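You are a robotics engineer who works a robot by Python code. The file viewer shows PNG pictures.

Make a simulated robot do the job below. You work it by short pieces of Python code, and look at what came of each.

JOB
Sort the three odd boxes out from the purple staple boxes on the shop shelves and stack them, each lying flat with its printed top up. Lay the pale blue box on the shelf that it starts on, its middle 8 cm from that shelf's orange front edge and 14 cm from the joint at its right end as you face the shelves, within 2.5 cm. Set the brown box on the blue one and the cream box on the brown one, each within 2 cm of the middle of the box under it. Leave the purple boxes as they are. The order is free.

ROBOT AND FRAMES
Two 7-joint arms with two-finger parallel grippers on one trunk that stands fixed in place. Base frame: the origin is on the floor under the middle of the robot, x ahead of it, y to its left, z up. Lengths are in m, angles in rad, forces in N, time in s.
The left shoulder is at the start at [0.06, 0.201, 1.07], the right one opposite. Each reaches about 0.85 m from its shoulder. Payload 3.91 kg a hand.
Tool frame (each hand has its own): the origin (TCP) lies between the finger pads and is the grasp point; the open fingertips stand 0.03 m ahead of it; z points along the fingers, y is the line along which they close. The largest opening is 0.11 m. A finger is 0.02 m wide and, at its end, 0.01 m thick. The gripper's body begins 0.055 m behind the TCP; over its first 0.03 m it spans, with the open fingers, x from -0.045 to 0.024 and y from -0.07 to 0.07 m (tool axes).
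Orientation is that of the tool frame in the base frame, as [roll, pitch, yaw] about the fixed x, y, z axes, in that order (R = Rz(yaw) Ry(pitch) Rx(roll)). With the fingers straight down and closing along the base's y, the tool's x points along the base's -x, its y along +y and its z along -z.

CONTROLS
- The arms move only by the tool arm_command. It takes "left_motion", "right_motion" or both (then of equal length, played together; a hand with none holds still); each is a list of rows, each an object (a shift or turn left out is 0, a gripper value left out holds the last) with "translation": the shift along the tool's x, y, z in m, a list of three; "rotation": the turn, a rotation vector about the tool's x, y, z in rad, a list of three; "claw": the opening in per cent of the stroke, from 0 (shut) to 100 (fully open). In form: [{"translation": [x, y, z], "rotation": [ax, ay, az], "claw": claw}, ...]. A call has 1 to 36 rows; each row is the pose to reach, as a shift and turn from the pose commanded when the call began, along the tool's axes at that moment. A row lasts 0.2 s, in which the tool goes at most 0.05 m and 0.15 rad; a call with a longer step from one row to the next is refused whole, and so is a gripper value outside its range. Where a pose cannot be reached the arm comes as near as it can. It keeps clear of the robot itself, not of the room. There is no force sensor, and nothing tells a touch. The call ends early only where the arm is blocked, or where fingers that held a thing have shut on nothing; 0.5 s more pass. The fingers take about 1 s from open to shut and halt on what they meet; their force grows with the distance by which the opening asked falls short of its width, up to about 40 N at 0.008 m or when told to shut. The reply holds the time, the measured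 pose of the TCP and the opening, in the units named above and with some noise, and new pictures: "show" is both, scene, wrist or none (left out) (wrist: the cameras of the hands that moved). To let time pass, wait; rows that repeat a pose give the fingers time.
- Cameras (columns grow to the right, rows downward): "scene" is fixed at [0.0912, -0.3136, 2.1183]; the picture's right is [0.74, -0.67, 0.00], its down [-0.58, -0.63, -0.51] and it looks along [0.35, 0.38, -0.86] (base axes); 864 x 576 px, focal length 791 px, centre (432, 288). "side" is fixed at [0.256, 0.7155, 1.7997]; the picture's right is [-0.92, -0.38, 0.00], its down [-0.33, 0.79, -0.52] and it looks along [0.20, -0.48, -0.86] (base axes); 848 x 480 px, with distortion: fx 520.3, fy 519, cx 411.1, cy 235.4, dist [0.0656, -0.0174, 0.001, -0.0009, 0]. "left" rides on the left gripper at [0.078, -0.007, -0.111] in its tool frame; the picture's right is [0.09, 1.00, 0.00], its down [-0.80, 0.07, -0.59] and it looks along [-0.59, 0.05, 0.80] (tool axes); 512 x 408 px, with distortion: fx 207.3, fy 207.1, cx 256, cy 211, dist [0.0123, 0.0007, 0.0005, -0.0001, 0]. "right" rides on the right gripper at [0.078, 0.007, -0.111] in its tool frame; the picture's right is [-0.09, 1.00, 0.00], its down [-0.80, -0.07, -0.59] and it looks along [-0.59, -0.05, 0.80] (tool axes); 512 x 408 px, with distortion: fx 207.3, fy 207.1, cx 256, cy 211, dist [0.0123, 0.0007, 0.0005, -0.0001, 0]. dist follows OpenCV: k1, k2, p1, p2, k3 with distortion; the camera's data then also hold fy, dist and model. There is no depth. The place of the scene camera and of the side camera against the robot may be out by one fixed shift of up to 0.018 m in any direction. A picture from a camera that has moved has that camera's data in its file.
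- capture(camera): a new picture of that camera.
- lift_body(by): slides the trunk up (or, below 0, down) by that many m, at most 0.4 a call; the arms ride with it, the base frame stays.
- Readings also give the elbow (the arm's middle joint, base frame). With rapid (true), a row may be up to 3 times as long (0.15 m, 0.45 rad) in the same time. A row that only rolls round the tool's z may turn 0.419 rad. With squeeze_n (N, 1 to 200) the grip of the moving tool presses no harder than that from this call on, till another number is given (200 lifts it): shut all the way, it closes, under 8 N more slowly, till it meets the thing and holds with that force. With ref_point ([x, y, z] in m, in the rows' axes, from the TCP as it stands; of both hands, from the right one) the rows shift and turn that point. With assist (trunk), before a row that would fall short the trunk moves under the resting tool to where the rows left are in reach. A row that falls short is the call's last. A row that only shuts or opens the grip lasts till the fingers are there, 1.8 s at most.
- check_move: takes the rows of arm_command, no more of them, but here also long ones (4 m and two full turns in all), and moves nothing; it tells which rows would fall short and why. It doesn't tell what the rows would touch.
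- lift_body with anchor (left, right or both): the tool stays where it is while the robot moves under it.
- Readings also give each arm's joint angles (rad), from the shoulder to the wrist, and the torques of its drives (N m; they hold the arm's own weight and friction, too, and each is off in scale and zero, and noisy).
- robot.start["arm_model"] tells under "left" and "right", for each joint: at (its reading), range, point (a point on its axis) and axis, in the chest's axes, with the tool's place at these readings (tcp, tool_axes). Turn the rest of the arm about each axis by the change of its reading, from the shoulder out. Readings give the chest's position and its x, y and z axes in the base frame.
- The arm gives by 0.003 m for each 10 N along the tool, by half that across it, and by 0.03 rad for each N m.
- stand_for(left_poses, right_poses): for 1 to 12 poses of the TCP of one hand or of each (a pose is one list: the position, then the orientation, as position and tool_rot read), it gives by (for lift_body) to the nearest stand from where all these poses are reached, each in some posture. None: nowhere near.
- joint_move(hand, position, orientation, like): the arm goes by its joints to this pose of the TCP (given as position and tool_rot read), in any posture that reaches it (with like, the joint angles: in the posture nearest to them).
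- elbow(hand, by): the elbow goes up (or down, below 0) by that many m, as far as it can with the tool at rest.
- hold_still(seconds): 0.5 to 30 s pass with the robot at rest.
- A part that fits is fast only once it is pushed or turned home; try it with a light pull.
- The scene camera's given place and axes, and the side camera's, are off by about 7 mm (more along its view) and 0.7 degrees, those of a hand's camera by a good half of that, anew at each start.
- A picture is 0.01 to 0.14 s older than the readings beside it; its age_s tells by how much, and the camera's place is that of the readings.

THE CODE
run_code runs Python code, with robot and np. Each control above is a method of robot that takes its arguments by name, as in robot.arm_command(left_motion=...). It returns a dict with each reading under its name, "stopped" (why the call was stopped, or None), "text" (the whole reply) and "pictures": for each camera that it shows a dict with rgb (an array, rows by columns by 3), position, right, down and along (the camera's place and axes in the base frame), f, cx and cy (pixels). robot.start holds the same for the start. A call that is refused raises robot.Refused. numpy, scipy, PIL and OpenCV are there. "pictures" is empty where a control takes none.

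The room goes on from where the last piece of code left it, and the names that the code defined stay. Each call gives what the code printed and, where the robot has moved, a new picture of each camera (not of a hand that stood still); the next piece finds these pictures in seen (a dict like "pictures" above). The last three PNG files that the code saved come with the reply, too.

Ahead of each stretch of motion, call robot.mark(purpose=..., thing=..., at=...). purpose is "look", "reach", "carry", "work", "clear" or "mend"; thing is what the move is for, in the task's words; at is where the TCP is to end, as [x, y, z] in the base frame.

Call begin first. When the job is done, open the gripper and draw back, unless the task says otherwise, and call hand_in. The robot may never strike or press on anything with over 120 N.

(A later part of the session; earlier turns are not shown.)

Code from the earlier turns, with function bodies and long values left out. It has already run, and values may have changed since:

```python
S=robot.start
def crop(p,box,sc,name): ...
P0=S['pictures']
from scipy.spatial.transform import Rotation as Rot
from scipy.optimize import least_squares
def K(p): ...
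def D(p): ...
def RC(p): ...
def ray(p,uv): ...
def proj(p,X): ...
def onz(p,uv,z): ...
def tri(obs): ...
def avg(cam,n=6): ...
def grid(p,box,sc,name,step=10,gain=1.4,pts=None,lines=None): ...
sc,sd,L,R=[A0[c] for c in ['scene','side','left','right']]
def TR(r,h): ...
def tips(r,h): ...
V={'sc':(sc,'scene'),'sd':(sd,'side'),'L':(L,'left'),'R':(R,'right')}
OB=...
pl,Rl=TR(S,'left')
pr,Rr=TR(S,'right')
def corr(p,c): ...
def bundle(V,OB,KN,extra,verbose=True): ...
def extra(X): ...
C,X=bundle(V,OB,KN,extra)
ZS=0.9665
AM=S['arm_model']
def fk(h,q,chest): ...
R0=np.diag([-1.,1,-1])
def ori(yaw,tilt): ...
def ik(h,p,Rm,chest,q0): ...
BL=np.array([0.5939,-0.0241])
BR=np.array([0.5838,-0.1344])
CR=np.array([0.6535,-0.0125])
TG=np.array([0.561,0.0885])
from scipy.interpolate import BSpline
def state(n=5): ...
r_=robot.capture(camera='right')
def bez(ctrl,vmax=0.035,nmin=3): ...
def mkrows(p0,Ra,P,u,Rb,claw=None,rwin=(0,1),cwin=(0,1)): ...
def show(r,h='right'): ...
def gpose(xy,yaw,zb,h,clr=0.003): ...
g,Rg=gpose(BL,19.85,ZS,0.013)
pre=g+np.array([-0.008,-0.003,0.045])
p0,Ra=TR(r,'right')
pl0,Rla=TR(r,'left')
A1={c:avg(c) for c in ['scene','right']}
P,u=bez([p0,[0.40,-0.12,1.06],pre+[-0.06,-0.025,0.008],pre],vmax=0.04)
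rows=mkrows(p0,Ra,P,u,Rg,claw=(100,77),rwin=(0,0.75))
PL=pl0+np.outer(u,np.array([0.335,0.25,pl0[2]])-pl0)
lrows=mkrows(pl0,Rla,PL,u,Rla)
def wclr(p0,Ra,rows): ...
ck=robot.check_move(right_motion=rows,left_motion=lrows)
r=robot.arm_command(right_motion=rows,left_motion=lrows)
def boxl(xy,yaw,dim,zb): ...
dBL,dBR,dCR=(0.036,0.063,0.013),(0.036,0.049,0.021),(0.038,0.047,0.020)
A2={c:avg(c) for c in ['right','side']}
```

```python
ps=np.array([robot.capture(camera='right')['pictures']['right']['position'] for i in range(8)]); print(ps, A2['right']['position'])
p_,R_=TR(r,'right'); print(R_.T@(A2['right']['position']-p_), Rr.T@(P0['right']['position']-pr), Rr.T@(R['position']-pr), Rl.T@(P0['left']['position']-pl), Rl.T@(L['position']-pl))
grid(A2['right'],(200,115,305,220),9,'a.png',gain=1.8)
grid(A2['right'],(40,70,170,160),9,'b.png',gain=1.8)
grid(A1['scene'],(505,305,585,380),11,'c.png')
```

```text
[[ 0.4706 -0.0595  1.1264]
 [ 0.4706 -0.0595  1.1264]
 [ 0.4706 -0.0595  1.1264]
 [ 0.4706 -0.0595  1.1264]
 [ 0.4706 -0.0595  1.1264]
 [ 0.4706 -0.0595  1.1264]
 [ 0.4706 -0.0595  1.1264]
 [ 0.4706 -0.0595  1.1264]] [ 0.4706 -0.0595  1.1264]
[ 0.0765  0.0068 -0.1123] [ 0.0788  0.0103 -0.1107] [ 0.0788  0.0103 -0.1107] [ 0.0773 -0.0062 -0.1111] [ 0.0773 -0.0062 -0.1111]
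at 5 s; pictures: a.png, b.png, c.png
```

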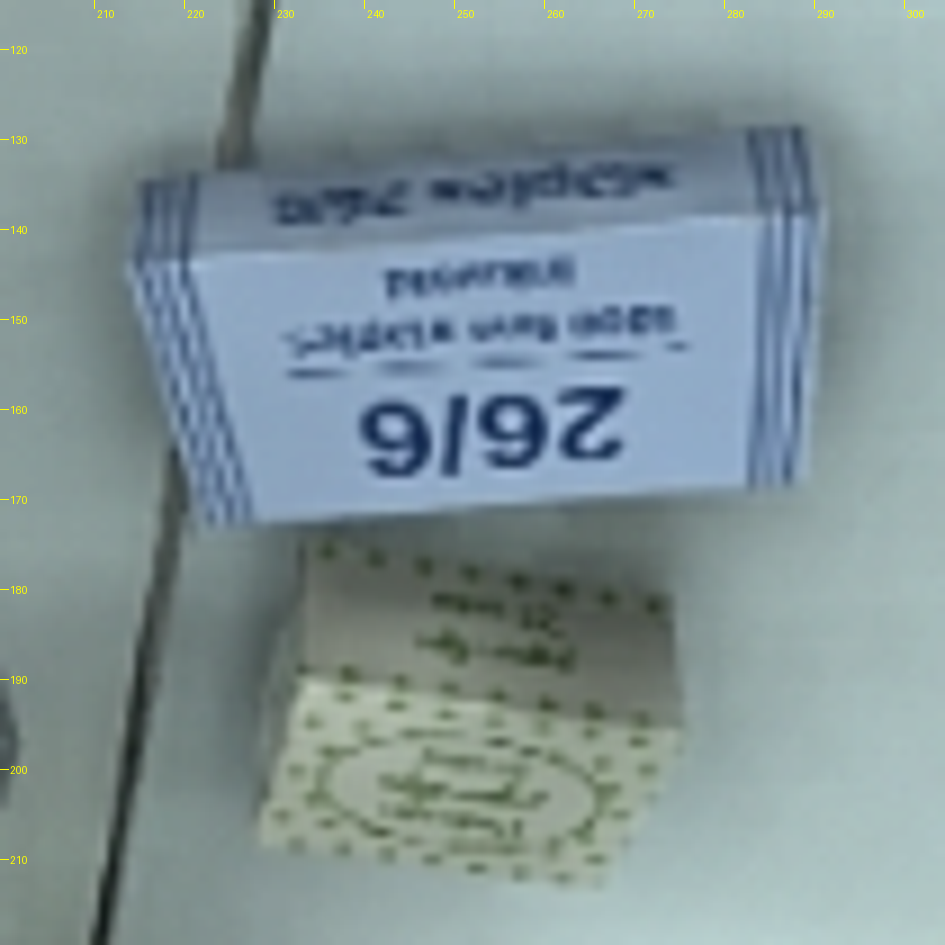

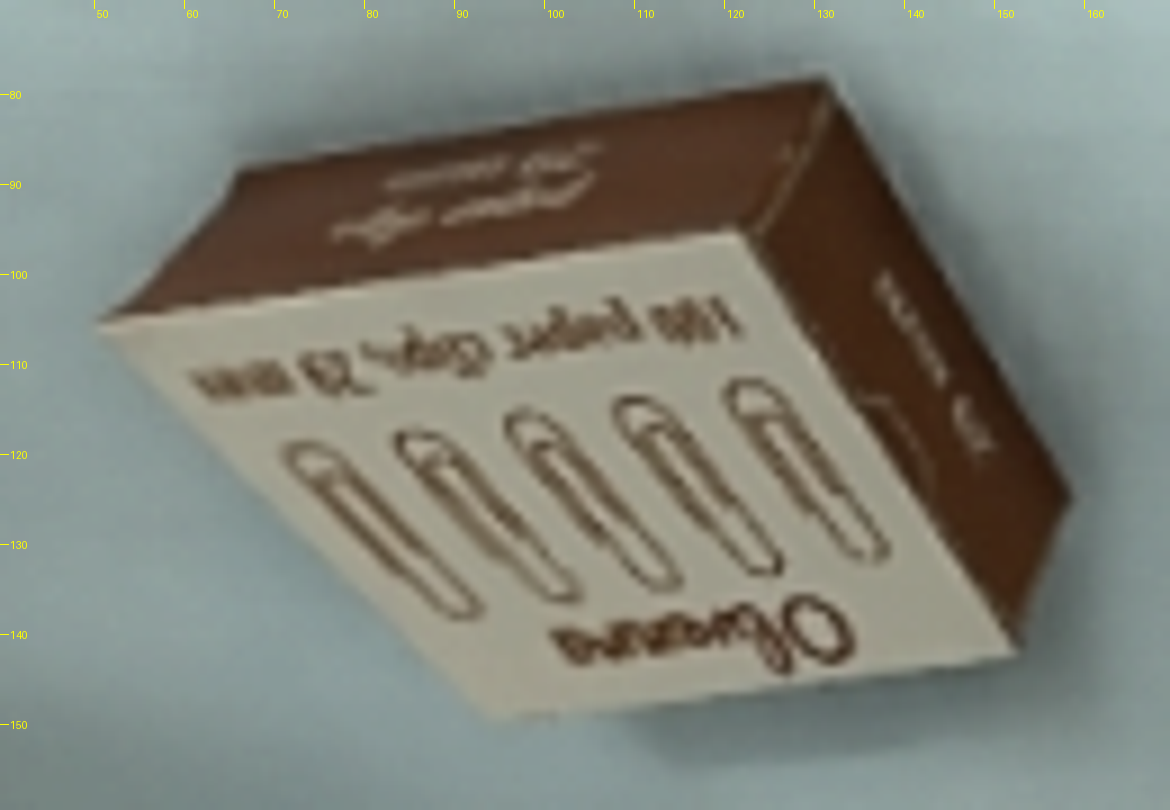

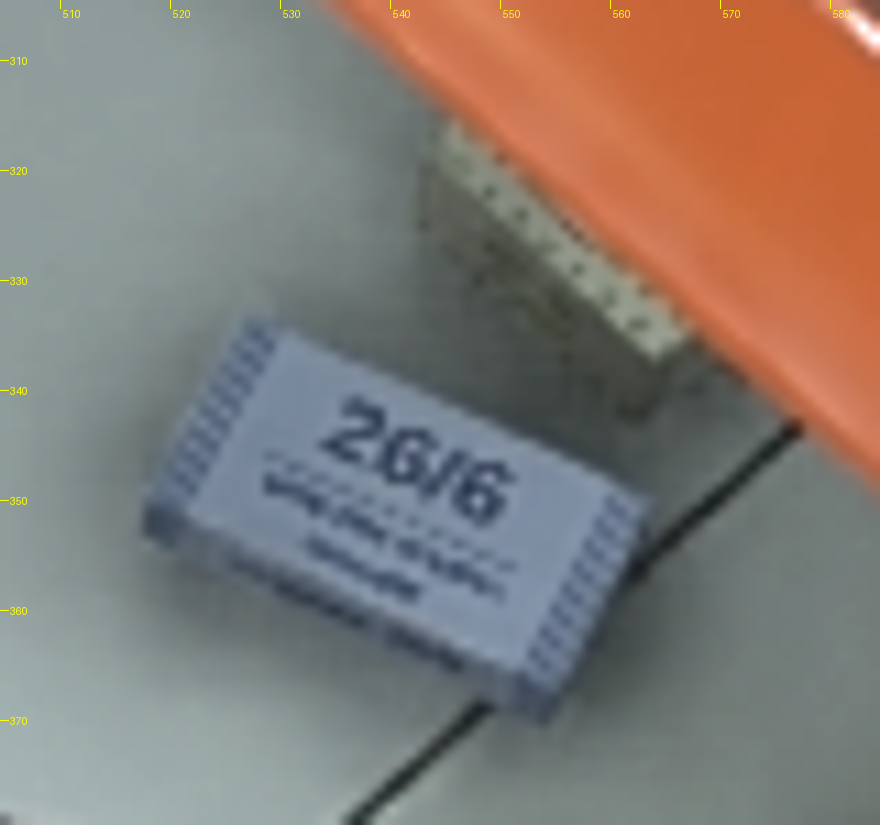

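```python
RCT={'right':RC(R)@Rr,'left':RC(L)@Rl}
OFF={'right':np.array([0.078,0.007,-0.111]),'left':np.array([0.078,-0.007,-0.111])}
def tcpc(p,h='right'):
    Rm=Rot.from_matrix(RC(p).T@RCT[h]).as_matrix(); return np.array(p['position'])-Rm@OFF[h],Rm
def tipsc(p,w,h='right'):
    a,Rm=tcpc(p,h); return np.array([a+Rm@np.array([x,s*w/2,0.03]) for s in(-1,1) for x in(-.01,.01)])
print(tcpc(R)[0],tcpc(A1['right'])[0],tcpc(A2['right'])[0], 'moved',tcpc(A2['right'])[0]-tcpc(A1['right'])[0],'asked',pre-p0)
tl,tr,t2=tipsc(L,.1098,'left'),tipsc(R,.11),tipsc(A2['right'],.0851); plc=tcpc(L,'left')[0]
KN=[('L',tl[0],(179.5,190)),('L',tl[1],(175.8,166.3)),('L',tl[2],(323.8,200.3)),('L',tl[3],(331.3,178.8)),
    ('R',tr[0],(186.8,198.8)),('R',tr[1],(179.8,177.3)),('R',tr[2],(326,188.8)),('R',tr[3],(328.8,165.4)),
    ('R2',t2[0],(201.5,197.7)),('R2',t2[1],(195.3,176.2)),('R2',t2[2],(309.6,190)),('R2',t2[3],(311.3,166.7)),
    ('sc',plc+Rl@np.array([-.01,-.065,.03]),(402.5,336.3)),('sc',plc+Rl@np.array([.01,-.065,.03]),(391,345.5)),
    ('sd',plc+Rl@np.array([-.01,.065,.03]),(474.5,126.8)),('sd',plc+Rl@np.array([.01,.065,.03]),(487.5,130.5))]
V['R2']=(A2['right'],'right')
for n,uv in dict(bl_fr=(213.2,143.8),bl_fl=(291.3,137.7),bl_bl=(289,168.3),bl_br=(221.4,173.2),br_fr=(50,105.5),br_fl=(121.7,94.7),br_bl=(152.7,142.2),br_br=(94,149.8),br_bot_fl=(131.5,78),br_bot_fr=(66,88.5)).items(): OB[n]['R2']=uv
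OB['bl_fr']['sc']=(554.8,367.7);OB['bl_fl']['sc']=(517.5,349.8);OB['bl_bl']['sc']=(527.2,332.5)
OB['bl_bot_fr']=dict(R2=(214.7,134.8),sc=(553.8,370.8),R=(302,220.6))
OB['bl_bot_fl']=dict(R2=(289.7,128.5),sc=(517,353.2),R=(329,211.6),L=(199.7,204.5),sd=(401.3,127.5))
OB['cr_fr']=dict(R2=(232.6,189.7),sc=(564.5,337.4),L=(184.5,231.5))
OB['cr_fl']=dict(R2=(275.4,195.3),sc=(543,318.5),L=(204.3,232.2))
OB['cr_bl']=dict(R2=(266.7,213),L=(204.7,243.3))
OB['cr_br']=dict(R2=(227.8,208.5),L=(186,242.5))
OB['cr_bot_fl']=dict(R2=(274.2,180.5),L=(205.8,226.7),sc=(541.8,324.5))
def extra(X):
    r=[]
    for g_ in [['speck','pu_bfr','pu_bfl','br_bot_fl','br_bot_fr','bl_bot_fr','bl_bot_fl','cr_bot_fl'],['bl_fr','bl_fl','bl_bl','bl_br'],['cr_fr','cr_fl','cr_bl','cr_br'],['br_fr','br_fl','br_bl','br_br'],['jr_top','jl_top'],['jr_bot','jl_bot'],['st1','st2','tp1'],['st3','st4','tp3','tp4']]:
        z=np.array([X[n][2] for n in g_]); r+=list((z-z.mean())/0.0007)
    return r
C,X=bundle(V,OB,KN,extra)
B={}
for b in['bl','br','cr']:
    fr,fl,bl,br=[X[b+'_'+k] for k in['fr','fl','bl','br']]
    a=(fl+bl-fr-br)/2; c=(bl+br-fr-fl)/2
    B[b]=((fr+fl+bl+br)/4,np.degrees(np.arctan2(-a[0],a[1])),np.linalg.norm(c),np.linalg.norm(a)); print(b,B[b])
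```

```text
[ 0.3472 -0.1451  1.237 ] [ 0.3467 -0.1449  1.1467] [ 0.5774 -0.0281  1.0485] moved [ 0.2307  0.1168 -0.0983] asked [ 0.2306  0.1171 -0.0998]
rms 0.4556745557317072 {'scene': array([-0.0016,  0.0114,  0.0087, -0.0008, -0.0031,  0.0016]), 'side': array([ 0.0053, -0.001 ,  0.0047, -0.0051, -0.0008,  0.0001]), 'left': array([ 0.0013, -0.0023,  0.0068,  0.0084, -0.0042, -0.0018]), 'right': array([ 0.0021, -0.001 ,  0.0013,  0.0066,  0.0015, -0.0012])}
bl_fr [ 0.5878 -0.0579  0.983 ] [0.001  0.0005 0.0011] 0.8
bl_fl [0.5663 0.0022 0.9839] [0.0009 0.0005 0.0011] 0.8
bl_bl [0.5996 0.014  0.9834] [0.001  0.0006 0.001 ] 0.6
bl_br [ 0.6213 -0.0467  0.9829] [0.0011 0.0005 0.0011] 0.8
br_fr [ 0.5766 -0.1614  0.9903] [0.0009 0.0007 0.001 ] 0.3
br_fl [ 0.5577 -0.1162  0.9906] [0.0009 0.0005 0.0011] 0.1
br_bl [ 0.5915 -0.1031  0.9902] [0.001  0.0005 0.0011] 0.2
br_br [ 0.6097 -0.1479  0.9905] [0.0011 0.0006 0.001 ] 0.3
br_bot_fl [ 0.5579 -0.1164  0.9694] [0.0009 0.0005 0.0011] 0.2
br_bot_fr [ 0.5767 -0.1611  0.9693] [0.001  0.0007 0.0011] 0.3
jr_top [ 0.4873 -0.0496  0.9771] [0.0011 0.001  0.0014] 0.4
jr_bot [ 0.4681 -0.0491  0.9415] [0.001  0.0009 0.0015] 0.4
jl_top [0.4861 0.6683 0.977 ] [0.0016 0.0029 0.0014] 0.4
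jl_bot [0.4677 0.668  0.9411] [0.0016 0.003  0.0015] 0.2
speck [0.601  0.2005 0.9695] [0.0012 0.001  0.0011] 0.3
speck2 [0.5271 0.38   0.6135] [0.0031 0.0049 0.0089] 0.3
pu_bfr [0.563  0.2306 0.9697] [0.0011 0.0011 0.0011] 0.2
pu_bfl [0.5671 0.3604 0.9696] [0.0014 0.0015 0.0012] 0.2
st1 [0.4817 0.4879 1.3729] [0.0015 0.0017 0.0015] 0.1
st2 [0.4817 0.4133 1.3727] [0.0014 0.0015 0.0015] 0.1
st3 [0.4676 0.413  1.3418] [0.0013 0.0015 0.0014] 0.1
st4 [0.4676 0.4878 1.3419] [0.0014 0.0017 0.0014] 0.2
tp1 [0.4822 0.1897 1.3727] [0.0011 0.0012 0.0014] 0.1
tp4 [0.468  0.1891 1.3414] [0.0011 0.0011 0.0014] 0.2
tp3 [0.4681 0.115  1.3422] [0.001  0.0011 0.0013] 0.2
lab1 [0.491  0.5703 0.6184] [0.0031 0.008  0.0097] 0.0
lab2 [0.4931 0.4849 0.6141] [0.003  0.0066 0.0093] 0.1
bl_bot_fr [ 0.5888 -0.0577  0.9698] [0.0011 0.0005 0.0012] 0.3
bl_bot_fl [0.5675 0.0031 0.97  ] [0.0009 0.0005 0.0011] 0.3
cr_fr [ 0.6344 -0.0338  0.9905] [0.0014 0.0005 0.0012] 0.2
cr_fl [0.6339 0.0123 0.9903] [0.0013 0.0007 0.0012] 0.3
cr_bl [0.6691 0.0131 0.9906] [0.0019 0.0008 0.0013] 0.4
cr_br [ 0.6701 -0.0336  0.9904] [0.002  0.0006 0.0013] 0.4
cr_bot_fl [0.6342 0.0124 0.9694] [0.0012 0.0007 0.0012] 0.2
bl (array([ 0.5937, -0.0221,  0.9833]), np.float64(19.63947673147818), np.float64(0.03537680459353978), np.float64(0.0641515768463406))
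br (array([ 0.5839, -0.1321,  0.9904]), np.float64(22.44773144245481), np.float64(0.036011631849805), np.float64(0.048651614735781896))
cr (array([ 0.6519, -0.0105,  0.9905]), np.float64(0.8784613915468076), np.float64(0.035456799649165725), np.float64(0.04640889391693745))
at 5 s; pictures: none, as the robot has not moved
```

```python
ZS=0.9695
BL,BR,CR=[B[b][0][:2] for b in['bl','br','cr']]; TG=np.array([0.561,0.0904])
dBL,dBR,dCR=(0.0354,0.064,0.0138),(0.036,0.0487,0.021),(0.0355,0.0464,0.021)
def now(): return tcpc(robot.capture(camera='right')['pictures']['right'])[0]
Rcur=Rg.copy()
def go(via,Rb,claw=None,rwin=(0,1),cwin=(0,1),vmax=0.035,tail=(),nmin=3,**kw):
    global Rcur
    p0=now(); P,u=bez([p0]+list(via),vmax,nmin)
    rows=mkrows(p0,Rcur,P,u,Rb,claw,rwin,cwin)
    for c in tail: rows.append(dict(rows[-1],claw=c))
    ck=robot.check_move(right_motion=rows)
    assert 'every row' in ck['text'],ck['text']
    assert wclr(p0,Rcur,rows).min()>0.07,wclr(p0,Rcur,rows)
    r=robot.arm_command(right_motion=rows,**kw); Rcur=Rb.copy(); show(r); print('at',now(),'aim',via[-1],len(rows),'rows'); return r
g,Rg=gpose(BL,19.85,ZS,0.014)
robot.mark(purpose='reach',thing='pale blue box',at=[float(v) for v in g])
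r=go([g],Rg,vmax=0.02,tail=[0],squeeze_n=12)
A3=avg('right'); 
grid(corr(A3,C['right']),(150,110,360,260),5,'a.png',gain=1.8,lines=boxl(BL,19.7,dBL,ZS),pts=tipsc(A3,r['right_width']))
```

```text
8.5 stopped None [0.5861, -0.0271, 1.0026] [3.141, 0.347, -2.796] w 0.0643 elbow [0.2801, -0.2501, 1.231] chest [0.0021, 0.0003, 0.9801] tq [-5.07, -14.55, 3.07, -5.85, -0.13, -0.32, 0.0]
at [ 0.5868 -0.0263  1.0039] aim [ 0.5863 -0.0248  1.0041] 5 rows
at 9 s; pictures: scene, right, side, a.png
```

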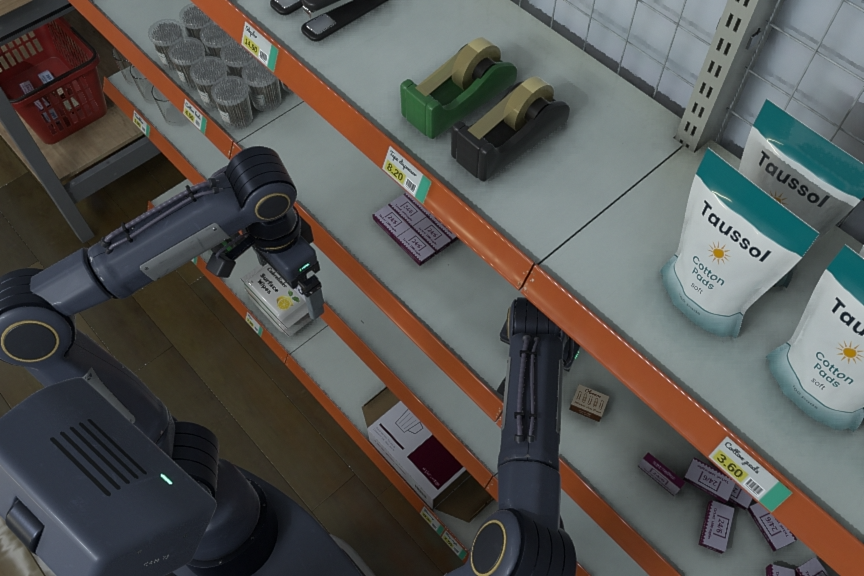

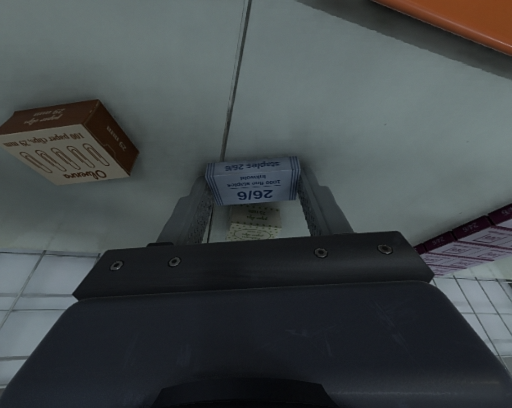

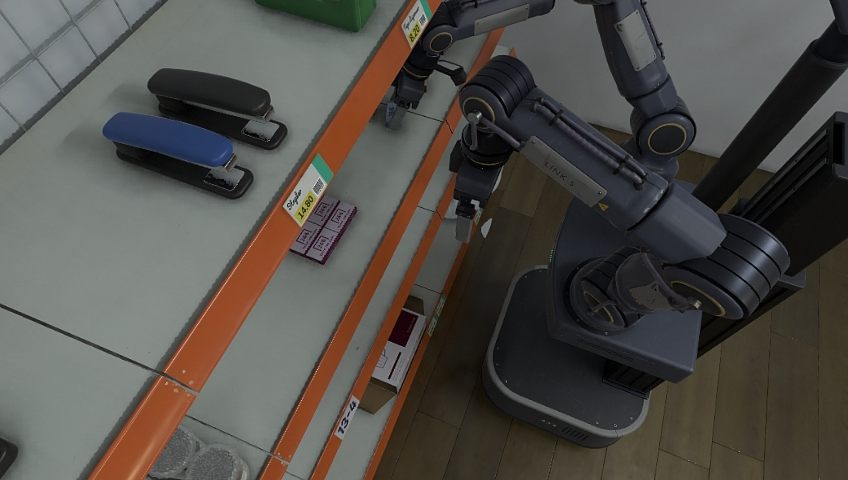

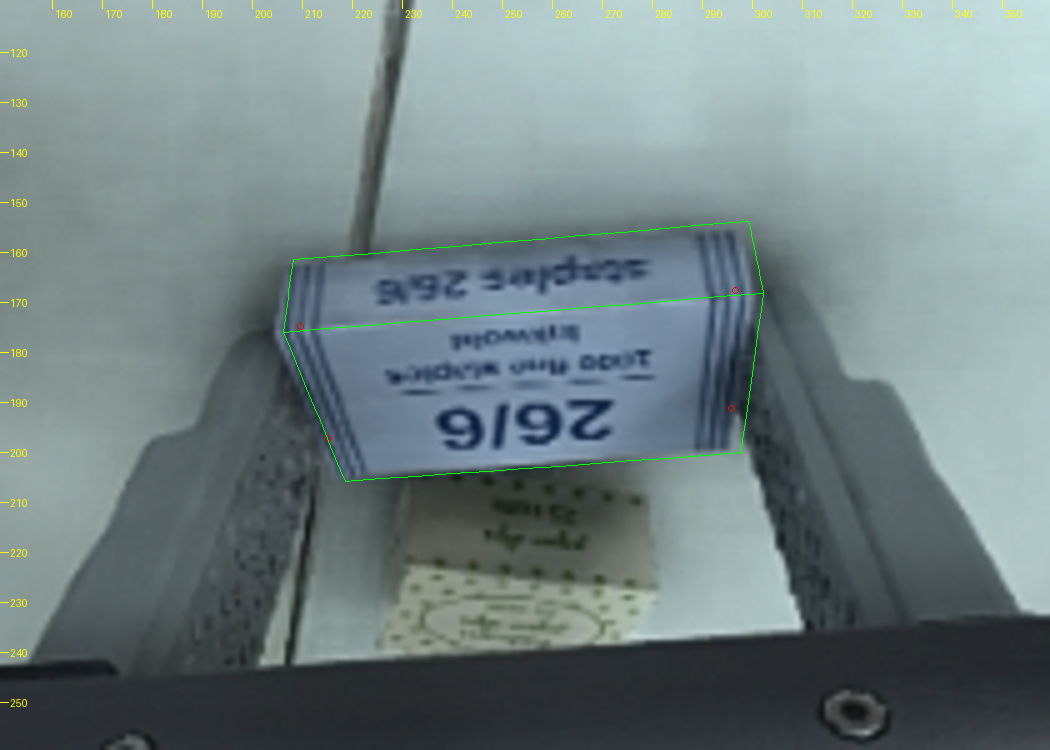

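```python
gz=now()
t,Rt=gpose(TG,0,ZS,0.014); t[2]=gz[2]+0.0002
robot.mark(purpose='carry',thing='pale blue box',at=[float(v) for v in t])
r=go([gz+[-0.004,0,0.04],t+[0,0,0.045],t],Rt,rwin=(0.15,0.8),vmax=0.03)
A4=avg('right'); 
grid(corr(A4,C['right']),(150,110,360,260),5,'a.png',gain=1.8,lines=boxl(TG,0,dBL,ZS),pts=tipsc(A4,r['right_width']))
```

```text
10.6 stopped None [0.5503, 0.089, 1.0045] [3.141, 0.351, 3.14] w 0.0643 elbow [0.2806, -0.1516, 1.2279] chest [0.002, 0.0007, 0.9801] tq [-4.45, -15.98, 2.36, -5.64, -0.25, -0.17, -0.06]
at [0.5526 0.0907 1.0045] aim [0.553  0.0904 1.0041] 8 rows
at 11 s; pictures: scene, right, side, a.png
```

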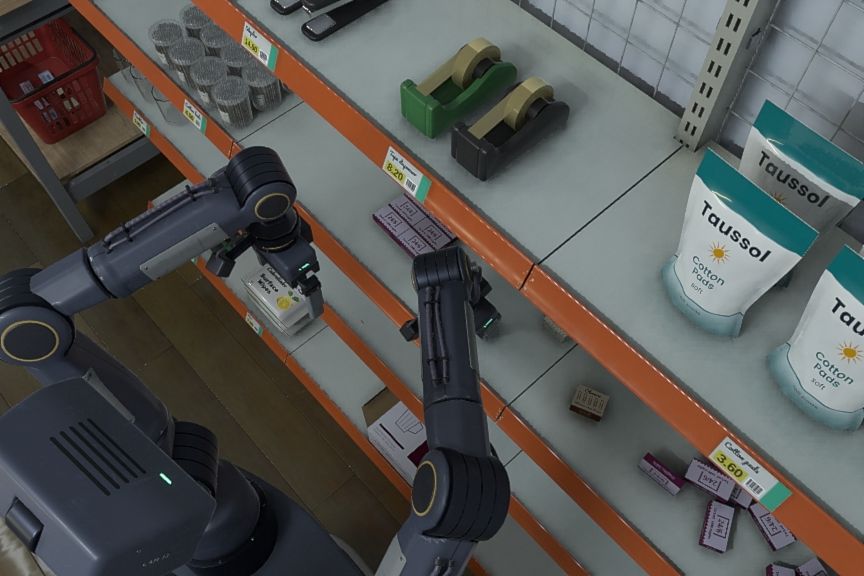

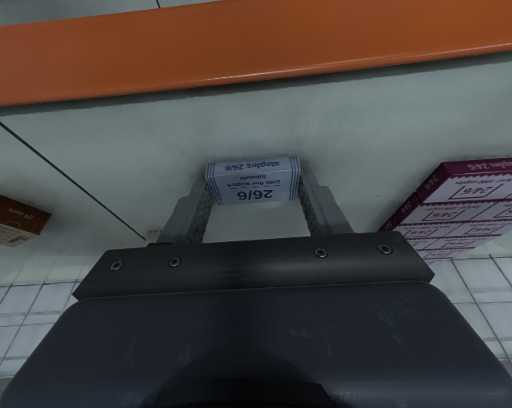

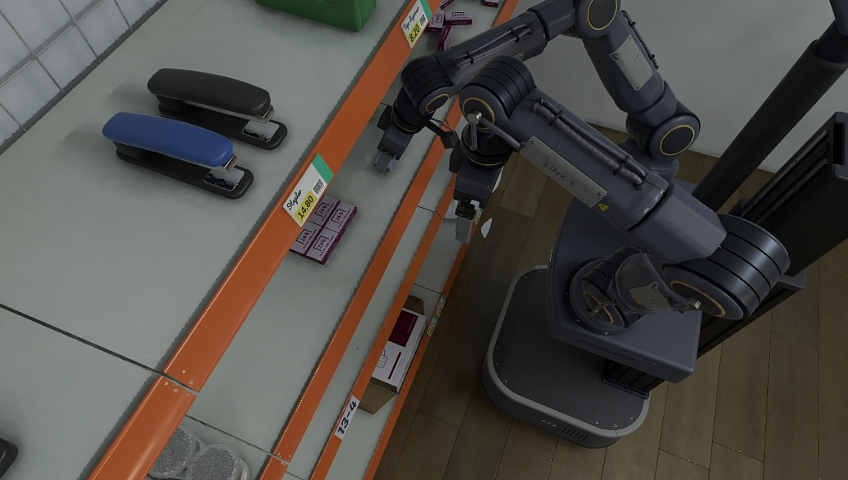

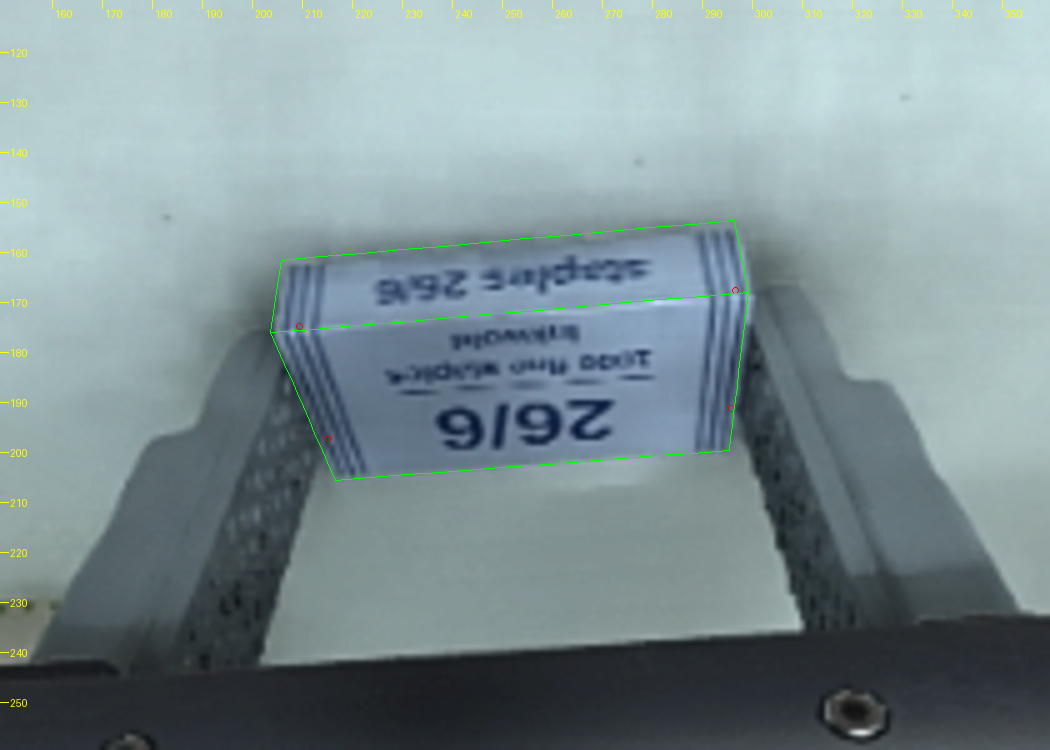

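```python
def fclr(p0,Ra,rows,w0,obst):
    out=[];prev=(p0,np.zeros(3),w0)
    for row in rows:
        cur=(p0+Ra@np.array(row['translation']),np.array(row['rotation']),row.get('claw',w0/0.0011)*0.0011); m=9
        for s in np.linspace(0,1,6):
            p,rv,w=[a+(b-a)*s for a,b in zip(prev,cur)]; Rm=Ra@Rot.from_rotvec(rv).as_matrix()
            F=np.array([p+Rm@np.array([x,sg*(w/2+y),z]) for x in(-.01,0,.01) for sg in(-1,1) for y in(0,.005,.01) for z in(.03,.015)])
            for xy,yaw,dim,zb in obst:
                q=(F-np.r_[xy,zb+dim[2]/2])@Rot.from_euler('z',yaw,degrees=True).as_matrix()
                m=min(m,np.linalg.norm(np.maximum(np.abs(q)-np.array(dim)/2,0),axis=1).min())
        out.append(m);prev=cur
    return np.array(out)
Z=np.array([0,0,1.])
def arc(a,b,top,f=0.12):
    A_=np.r_[a[:2],top];B_=np.r_[b[:2],top]
    return [a+(A_-a)*0.6,A_+(B_-A_)*f,B_+(A_-B_)*f*0.3,b+(B_-b)*0.7,b]
g,Rg=gpose(BR,22.4,ZS,0.021,clr=0.004)
p0=now(); via=arc(p0,g,1.055)
P,u=bez([p0]+via,0.035); rows=mkrows(p0,Rcur,P,u,Rg,(76,68),(0.15,0.75),(0.2,0.7))
cl=fclr(p0,Rcur,rows,0.0836,[(TG,0,dBL,ZS),(BR,22.4,dBR,ZS),(CR,1,dCR,ZS)]); print(P,cl)
assert cl.min()>0.007
robot.mark(purpose='clear',thing='pale blue box',at=[float(v) for v in p0])
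r=robot.arm_command(right_motion=[{'claw':76}]); show(r)
robot.mark(purpose='reach',thing='brown box',at=[float(v) for v in g])
r=go(via,Rg,(76,68),(0.15,0.75),(0.2,0.7))
A5=avg('right'); 
grid(corr(A5,C['right']),(150,110,360,260),5,'a.png',gain=1.8,lines=boxl(BR,22.4,dBR,ZS),pts=tipsc(A5,r['right_width']))
```

```text
[[ 0.5526  0.0905  1.0093]
 [ 0.5529  0.0883  1.0225]
 [ 0.5542  0.0766  1.0386]
 [ 0.5568  0.0526  1.0476]
 [ 0.5601  0.0232  1.0516]
 [ 0.5636 -0.0087  1.0535]
 [ 0.5672 -0.0414  1.0539]
 [ 0.5707 -0.0733  1.0531]
 [ 0.574  -0.1028  1.0505]
 [ 0.5766 -0.1267  1.0419]
 [ 0.5774 -0.1341  1.0233]
 [ 0.5775 -0.1348  1.0099]
 [ 0.5775 -0.1348  1.0051]] [0.0095 0.0089 0.0108 0.0237 0.0327 0.0367 0.0363 0.0309 0.0284 0.0205
 0.012  0.0124 0.013 ]
12.1 stopped None [0.5523, 0.0882, 1.0045] [3.141, 0.351, 3.14] w 0.0834 elbow [0.2851, -0.1549, 1.2301] chest [0.002, 0.0006, 0.9801] tq [-4.7, -15.64, 2.13, -5.65, -0.23, -0.19, -0.04]
14.9 stopped None [0.5764, -0.1355, 1.0218] [-3.107, 0.373, -2.74] w 0.0744 elbow [0.2332, -0.306, 1.2536] chest [-0.0016, 0.0007, 0.9812] tq [1.54, 1.43, -3.71, 4.29, 1.19, 1.75, 0.46]
at [ 0.5761 -0.1358  1.0215] aim [ 0.5775 -0.1348  1.0051] 13 rows
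at 15 s; pictures: scene, right, side, a.png
```

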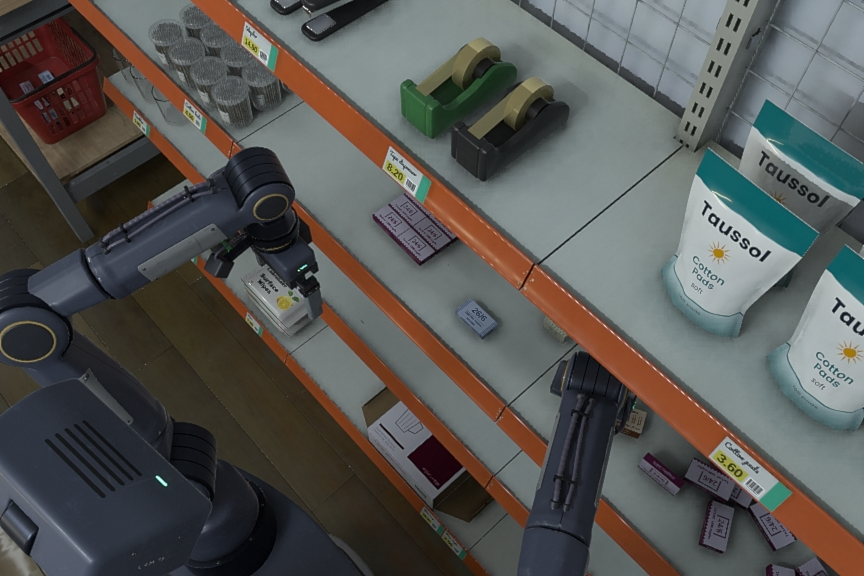

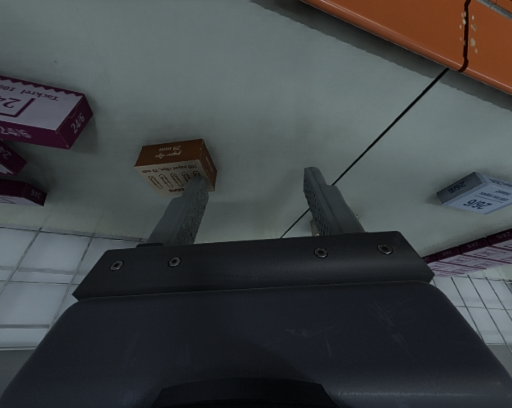

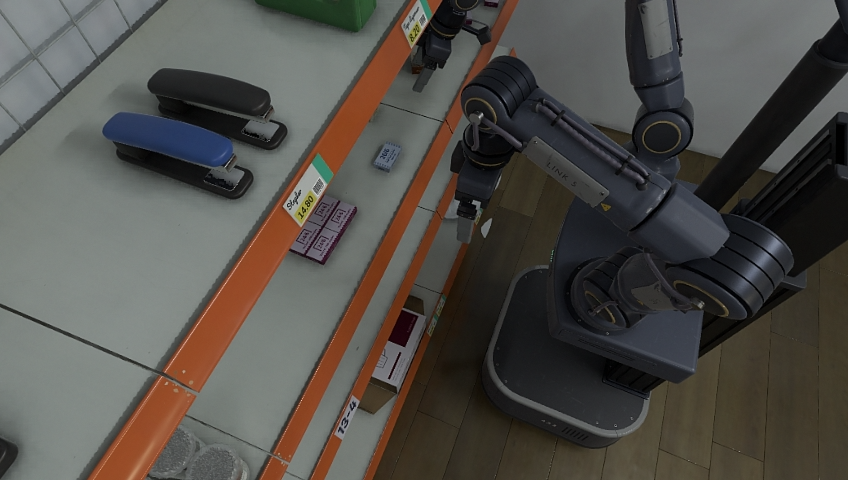

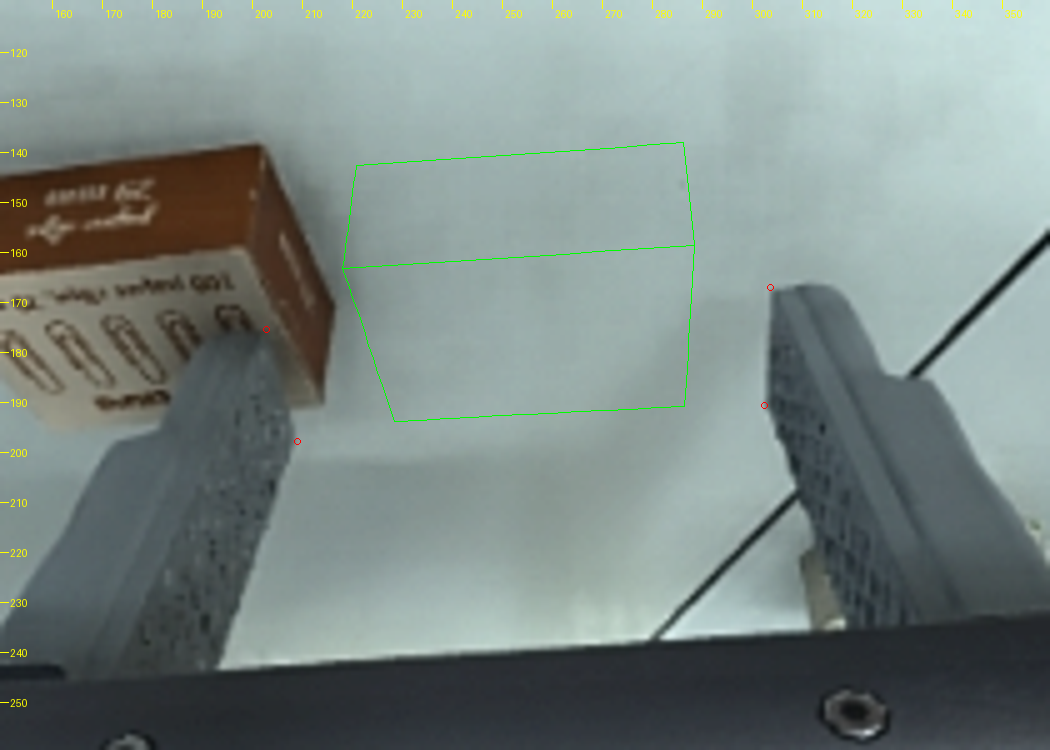

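```python
print(r['text'])
A5s=avg('scene',3)
q5=corr(A5,C['right'])
for n,uv,z in [('top fl',(198.7,159.3),ZS+.021),('top bl',(214.3,190.3),ZS+.021),('top br',(160,195.5),ZS+.021),('bot fl',(202,138.3),ZS),('bot bl',(216.5,171),ZS)]: print(n,onz(q5,uv,z))
grid(q5,(120,125,230,205),9,'a.png',gain=1.8)
grid(corr(A5s,C['scene']),(590,380,700,500),8,'b.png',gain=1.8)
```

```text
t: 14.9
left_position: [0.3321, 0.2511, 1.1624]
left_tool_rot: [3.141, -0.001, -3.141]
left_width: 0.1098
left_joint angles: [-0.557, -0.07, -0.225, 1.503, -0.356, 1.812, 0.265]
left_joint torques: [-1.51, -1.78, 2.06, -5.99, -0.02, -0.05, 0.07]
left_elbow: [0.038, 0.3265, 1.2948]
right_position: [0.5764, -0.1355, 1.0218]
right_tool_rot: [-3.107, 0.373, -2.74]
right_width: 0.0744
right_joint angles: [0.047, 0.541, 0.475, 1.37, -0.646, 1.08, 0.133]
right_joint torques: [1.54, 1.43, -3.71, 4.29, 1.19, 1.75, 0.46]
right_elbow: [0.2332, -0.306, 1.2536]
right joints allow a turn about the tool's z of: [3.84, -3.316]
trunk travel left (down, up): [-0.424, 0.166]
chest position: [-0.0016, 0.0007, 0.9812]
chest axes: [[1.0, 0.0, 0.0007], [0.0, 1.0, -0.0008], [-0.0007, 0.0008, 1.0]]
top fl [ 0.5769 -0.1747  0.9905]
top bl [ 0.6086 -0.1598  0.9905]
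top br [ 0.6297 -0.2029  0.9905]
bot fl [ 0.5767 -0.1753  0.9695]
bot bl [ 0.6084 -0.1601  0.9695]
at 15 s; pictures: a.png, b.png
```

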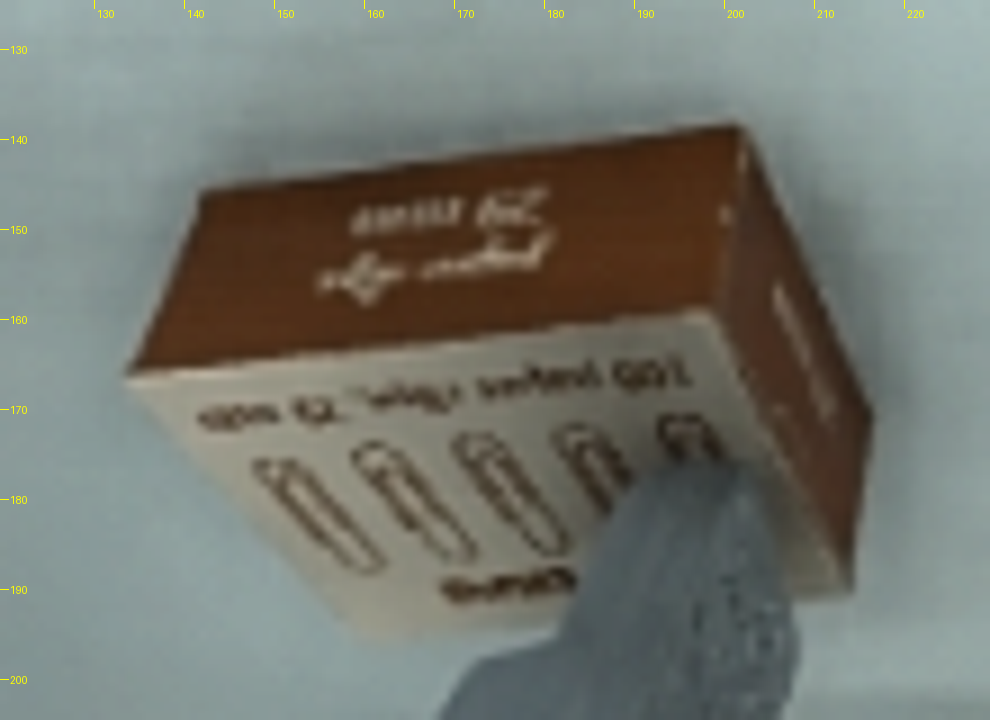

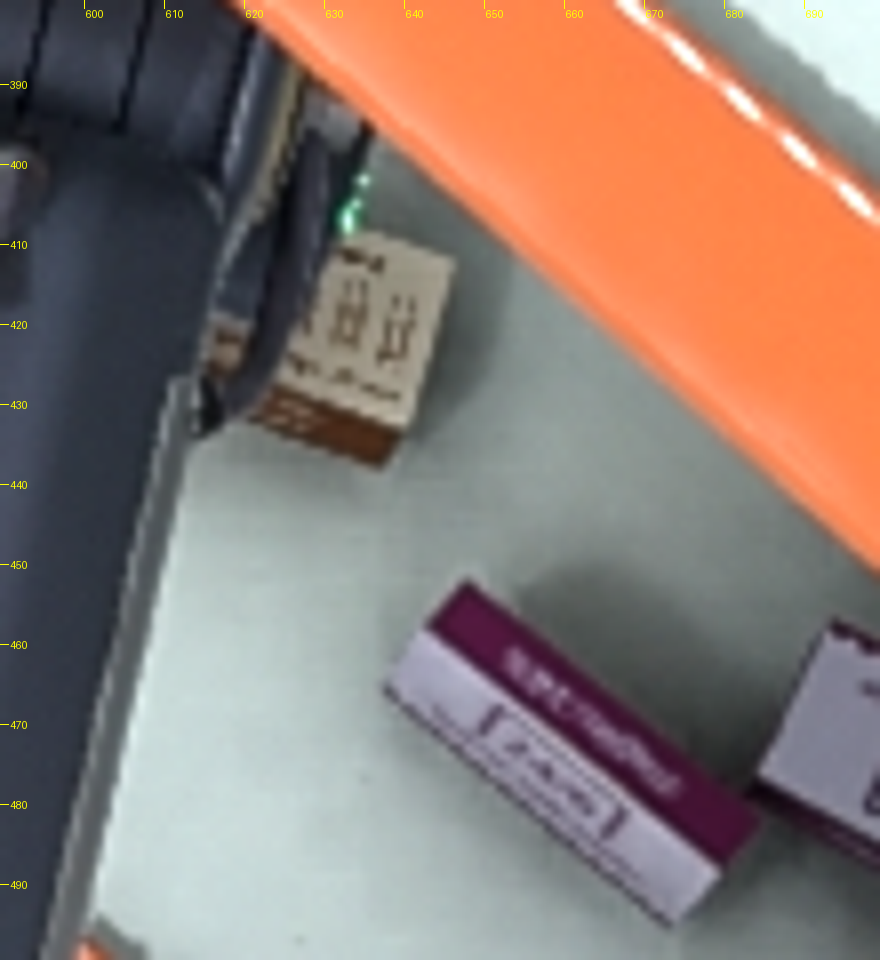

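```python
fr,fl,bl,br=[onz(q5,uv,ZS+.021) for uv in[(133.3,166.2),(198.7,159),(214.4,190.3),(160,196)]]
a=(fl+bl-fr-br)/2; BR2=((fr+fl+bl+br)/4)[:2]; yBR=np.degrees(np.arctan2(-a[0],a[1])); print(BR2,yBR,np.linalg.norm(a),BR2-BR)
qs=corr(A5s,C['scene'])
print(onz(qs,(637,465.3),ZS),onz(qs,(673.6,495.5),ZS),onz(qs,(648,451.8),ZS+.036),onz(qs,(642.4,457.7),ZS+.036),onz(qs,(684.5,481.5),ZS+.036))
print(onz(q5,(84,94),ZS),onz(q5,(94,114),ZS),onz(q5,(69,149),ZS+.036))
grid(qs,(440,280,590,360),7,'a.png',gain=1.8,lines=boxl(TG,0,dBL,ZS)+boxl(CR,1,dCR,ZS))
```

```text
[ 0.6033 -0.1889] 26.388938001107544 0.04839465723824824 [ 0.0194 -0.0567]
[ 0.567  -0.2451  0.9695] [ 0.5714 -0.31    0.9695] [ 0.579  -0.2451  1.0055] [ 0.5662 -0.2453  1.0055] [ 0.5833 -0.308   1.0055]
[ 0.5654 -0.245   0.9695] [ 0.5785 -0.2437  0.9695] [ 0.575  -0.2418  1.0055]
at 15 s; pictures: a.png
```

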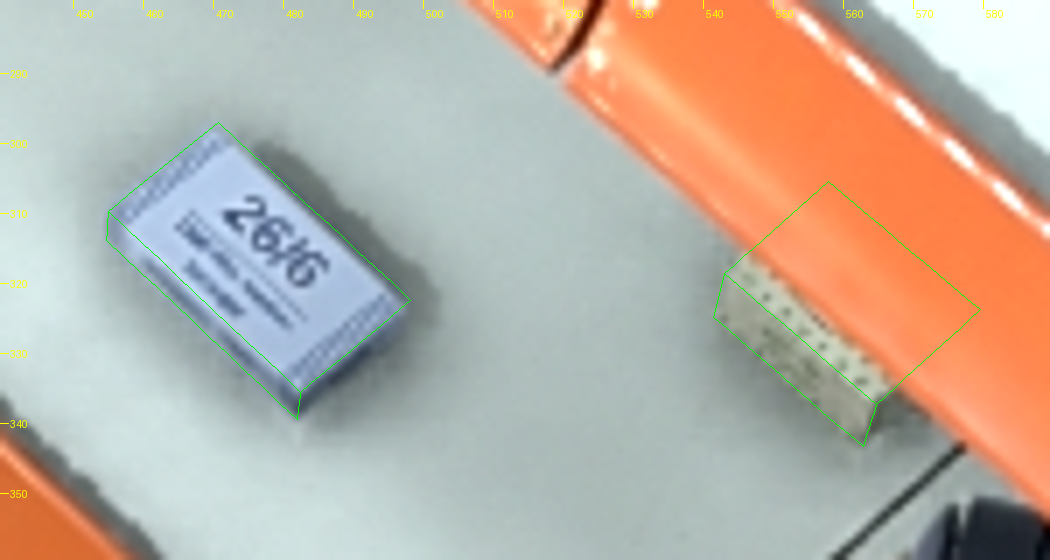

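```python
pc=g.copy()   # the commanded pose, not the held-back one
g,Rg=gpose(BR2,yBR,ZS,0.021,clr=0.004); pre=g+0.036*Z
P,u=bez([pc,pc+0.036*Z,pc+0.05*Z,g+0.048*Z,pre],0.025)
rows=mkrows(pc,Rcur,P,u,Rg,None,(0.45,0.95))
PU=(np.array([0.5745,-0.277]),4,(0.014,0.065,0.036),ZS)
print(P,fclr(pc,Rcur,rows,0.0745,[(BR2,yBR,dBR,ZS)]),fclr(pc,Rcur,rows,0.0745,[PU]))
ck=robot.check_move(right_motion=rows); assert 'every row' in ck['text']
robot.mark(purpose='mend',thing='brown box',at=[float(v) for v in pre])
r=robot.arm_command(right_motion=rows); Rcur=Rg.copy(); show(r); print(now(),pre,Rot.from_matrix(Rg).as_euler('xyz'))
A6=avg('right')
grid(corr(A6,C['right']),(100,70,360,250),5,'a.png',gain=1.8,lines=boxl(BR2,yBR,dBR,ZS)+boxl(*PU),pts=tipsc(A6,r['right_width']))
```

```text
[[ 0.5775 -0.1348  1.0108]
 [ 0.5776 -0.135   1.0257]
 [ 0.5788 -0.1386  1.0453]
 [ 0.5854 -0.1578  1.0523]
 [ 0.592  -0.1769  1.0516]
 [ 0.5964 -0.1898  1.0462]
 [ 0.5971 -0.192   1.0411]] [0.     0.     0.0036 0.0232 0.0294 0.0263 0.023 ] [0.0652 0.065  0.0645 0.0527 0.0442 0.0414 0.0394]
16.6 stopped None [0.5974, -0.1911, 1.0424] [-3.141, 0.347, -2.681] w 0.0746 elbow [0.2399, -0.3215, 1.2433] chest [0.0015, 0.0016, 0.9801] tq [-4.9, -14.31, 2.77, -5.36, -0.05, -0.38, 0.05]
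[ 0.5972 -0.1909  1.0409] [ 0.5971 -0.192   1.0411] [ 3.1416  0.3491 -2.681 ]
at 17 s; pictures: scene, right, side, a.png
```

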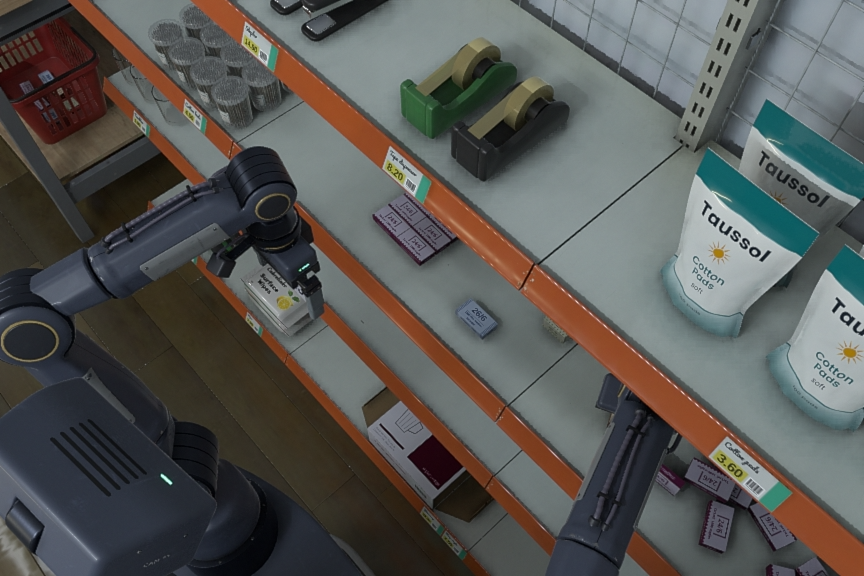

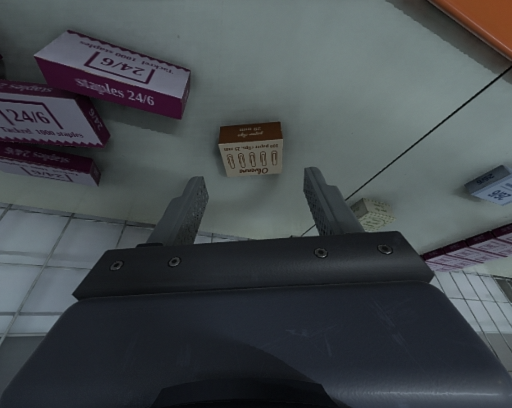

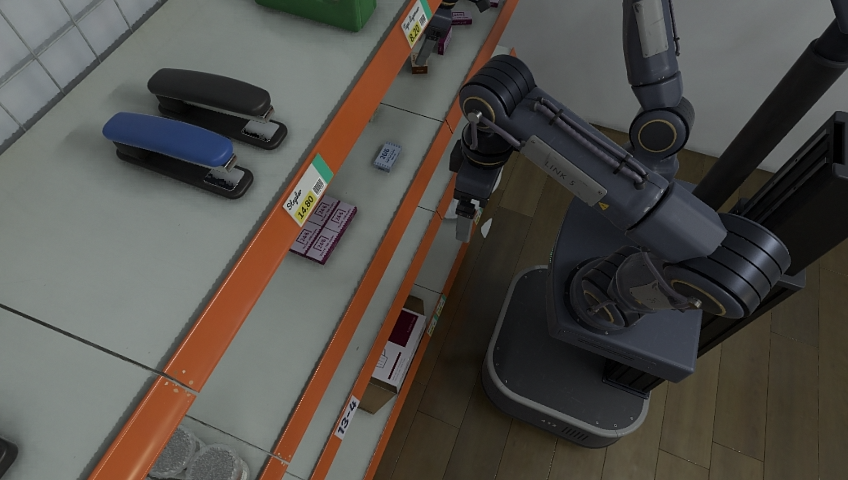

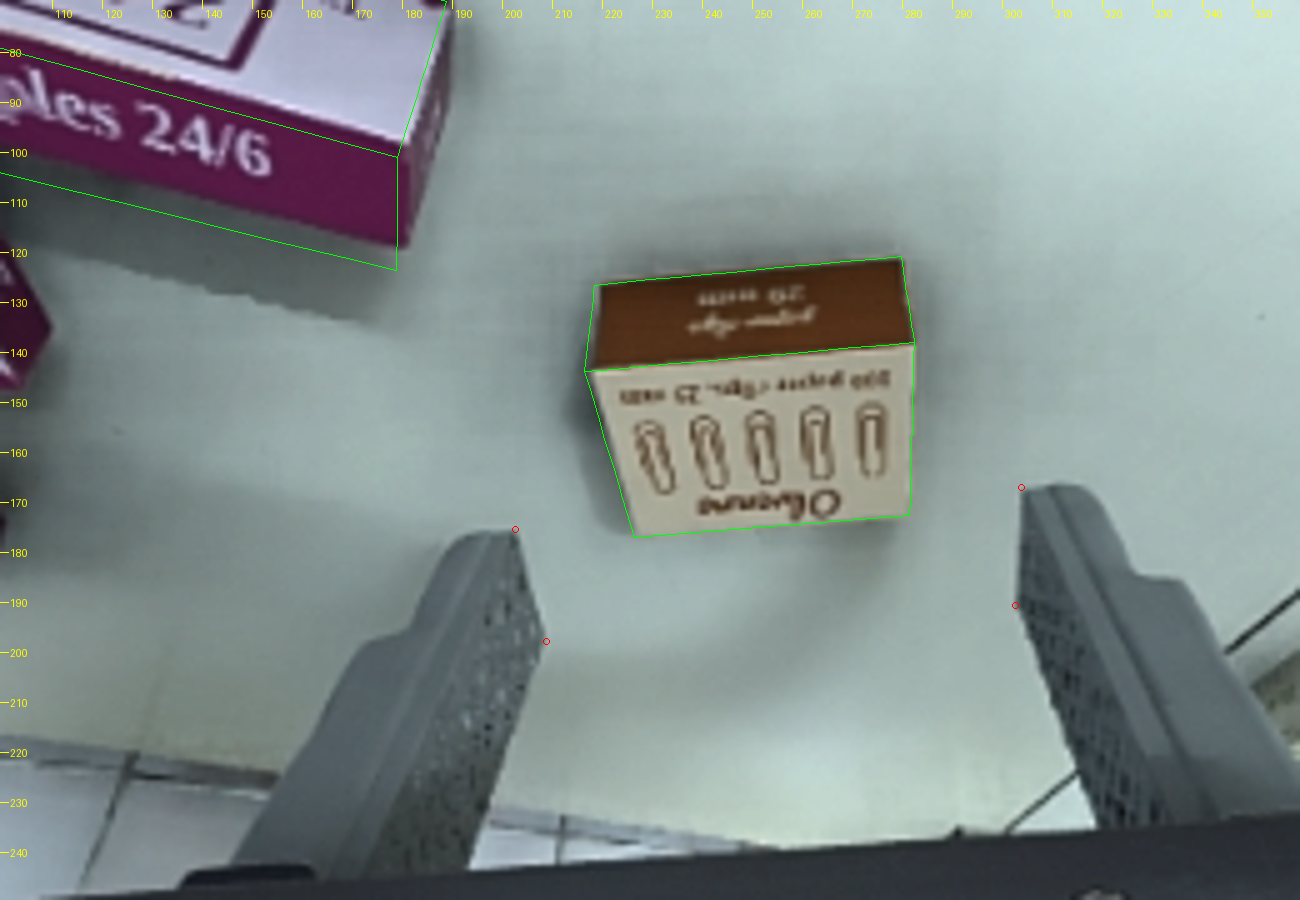

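```python
robot.mark(purpose='reach',thing='brown box',at=[float(v) for v in g])
r=go([g],Rg,vmax=0.02,tail=[0],squeeze_n=12)
A7=avg('right'); A7s=avg('scene',3)
grid(corr(A7,C['right']),(150,110,360,260),5,'a.png',gain=1.8,lines=boxl(BR2,yBR,dBR,ZS),pts=tipsc(A7,r['right_width']))
grid(corr(A7s,C['scene']),(440,280,590,360),7,'b.png',gain=1.8,lines=boxl(TG,0,dBL,ZS)+boxl(CR,1,dCR,ZS))
```

```text
19.8 stopped None [0.5968, -0.1938, 1.0068] [-3.14, 0.35, -2.685] w 0.0484 elbow [0.2423, -0.3298, 1.2365] chest [0.0014, 0.0016, 0.9802] tq [-4.27, -12.77, 2.81, -4.97, 0.05, -0.11, -0.05]
at [ 0.5965 -0.1917  1.0078] aim [ 0.5971 -0.192   1.0051] 4 rows
at 20 s; pictures: scene, right, side, a.png, b.png
```

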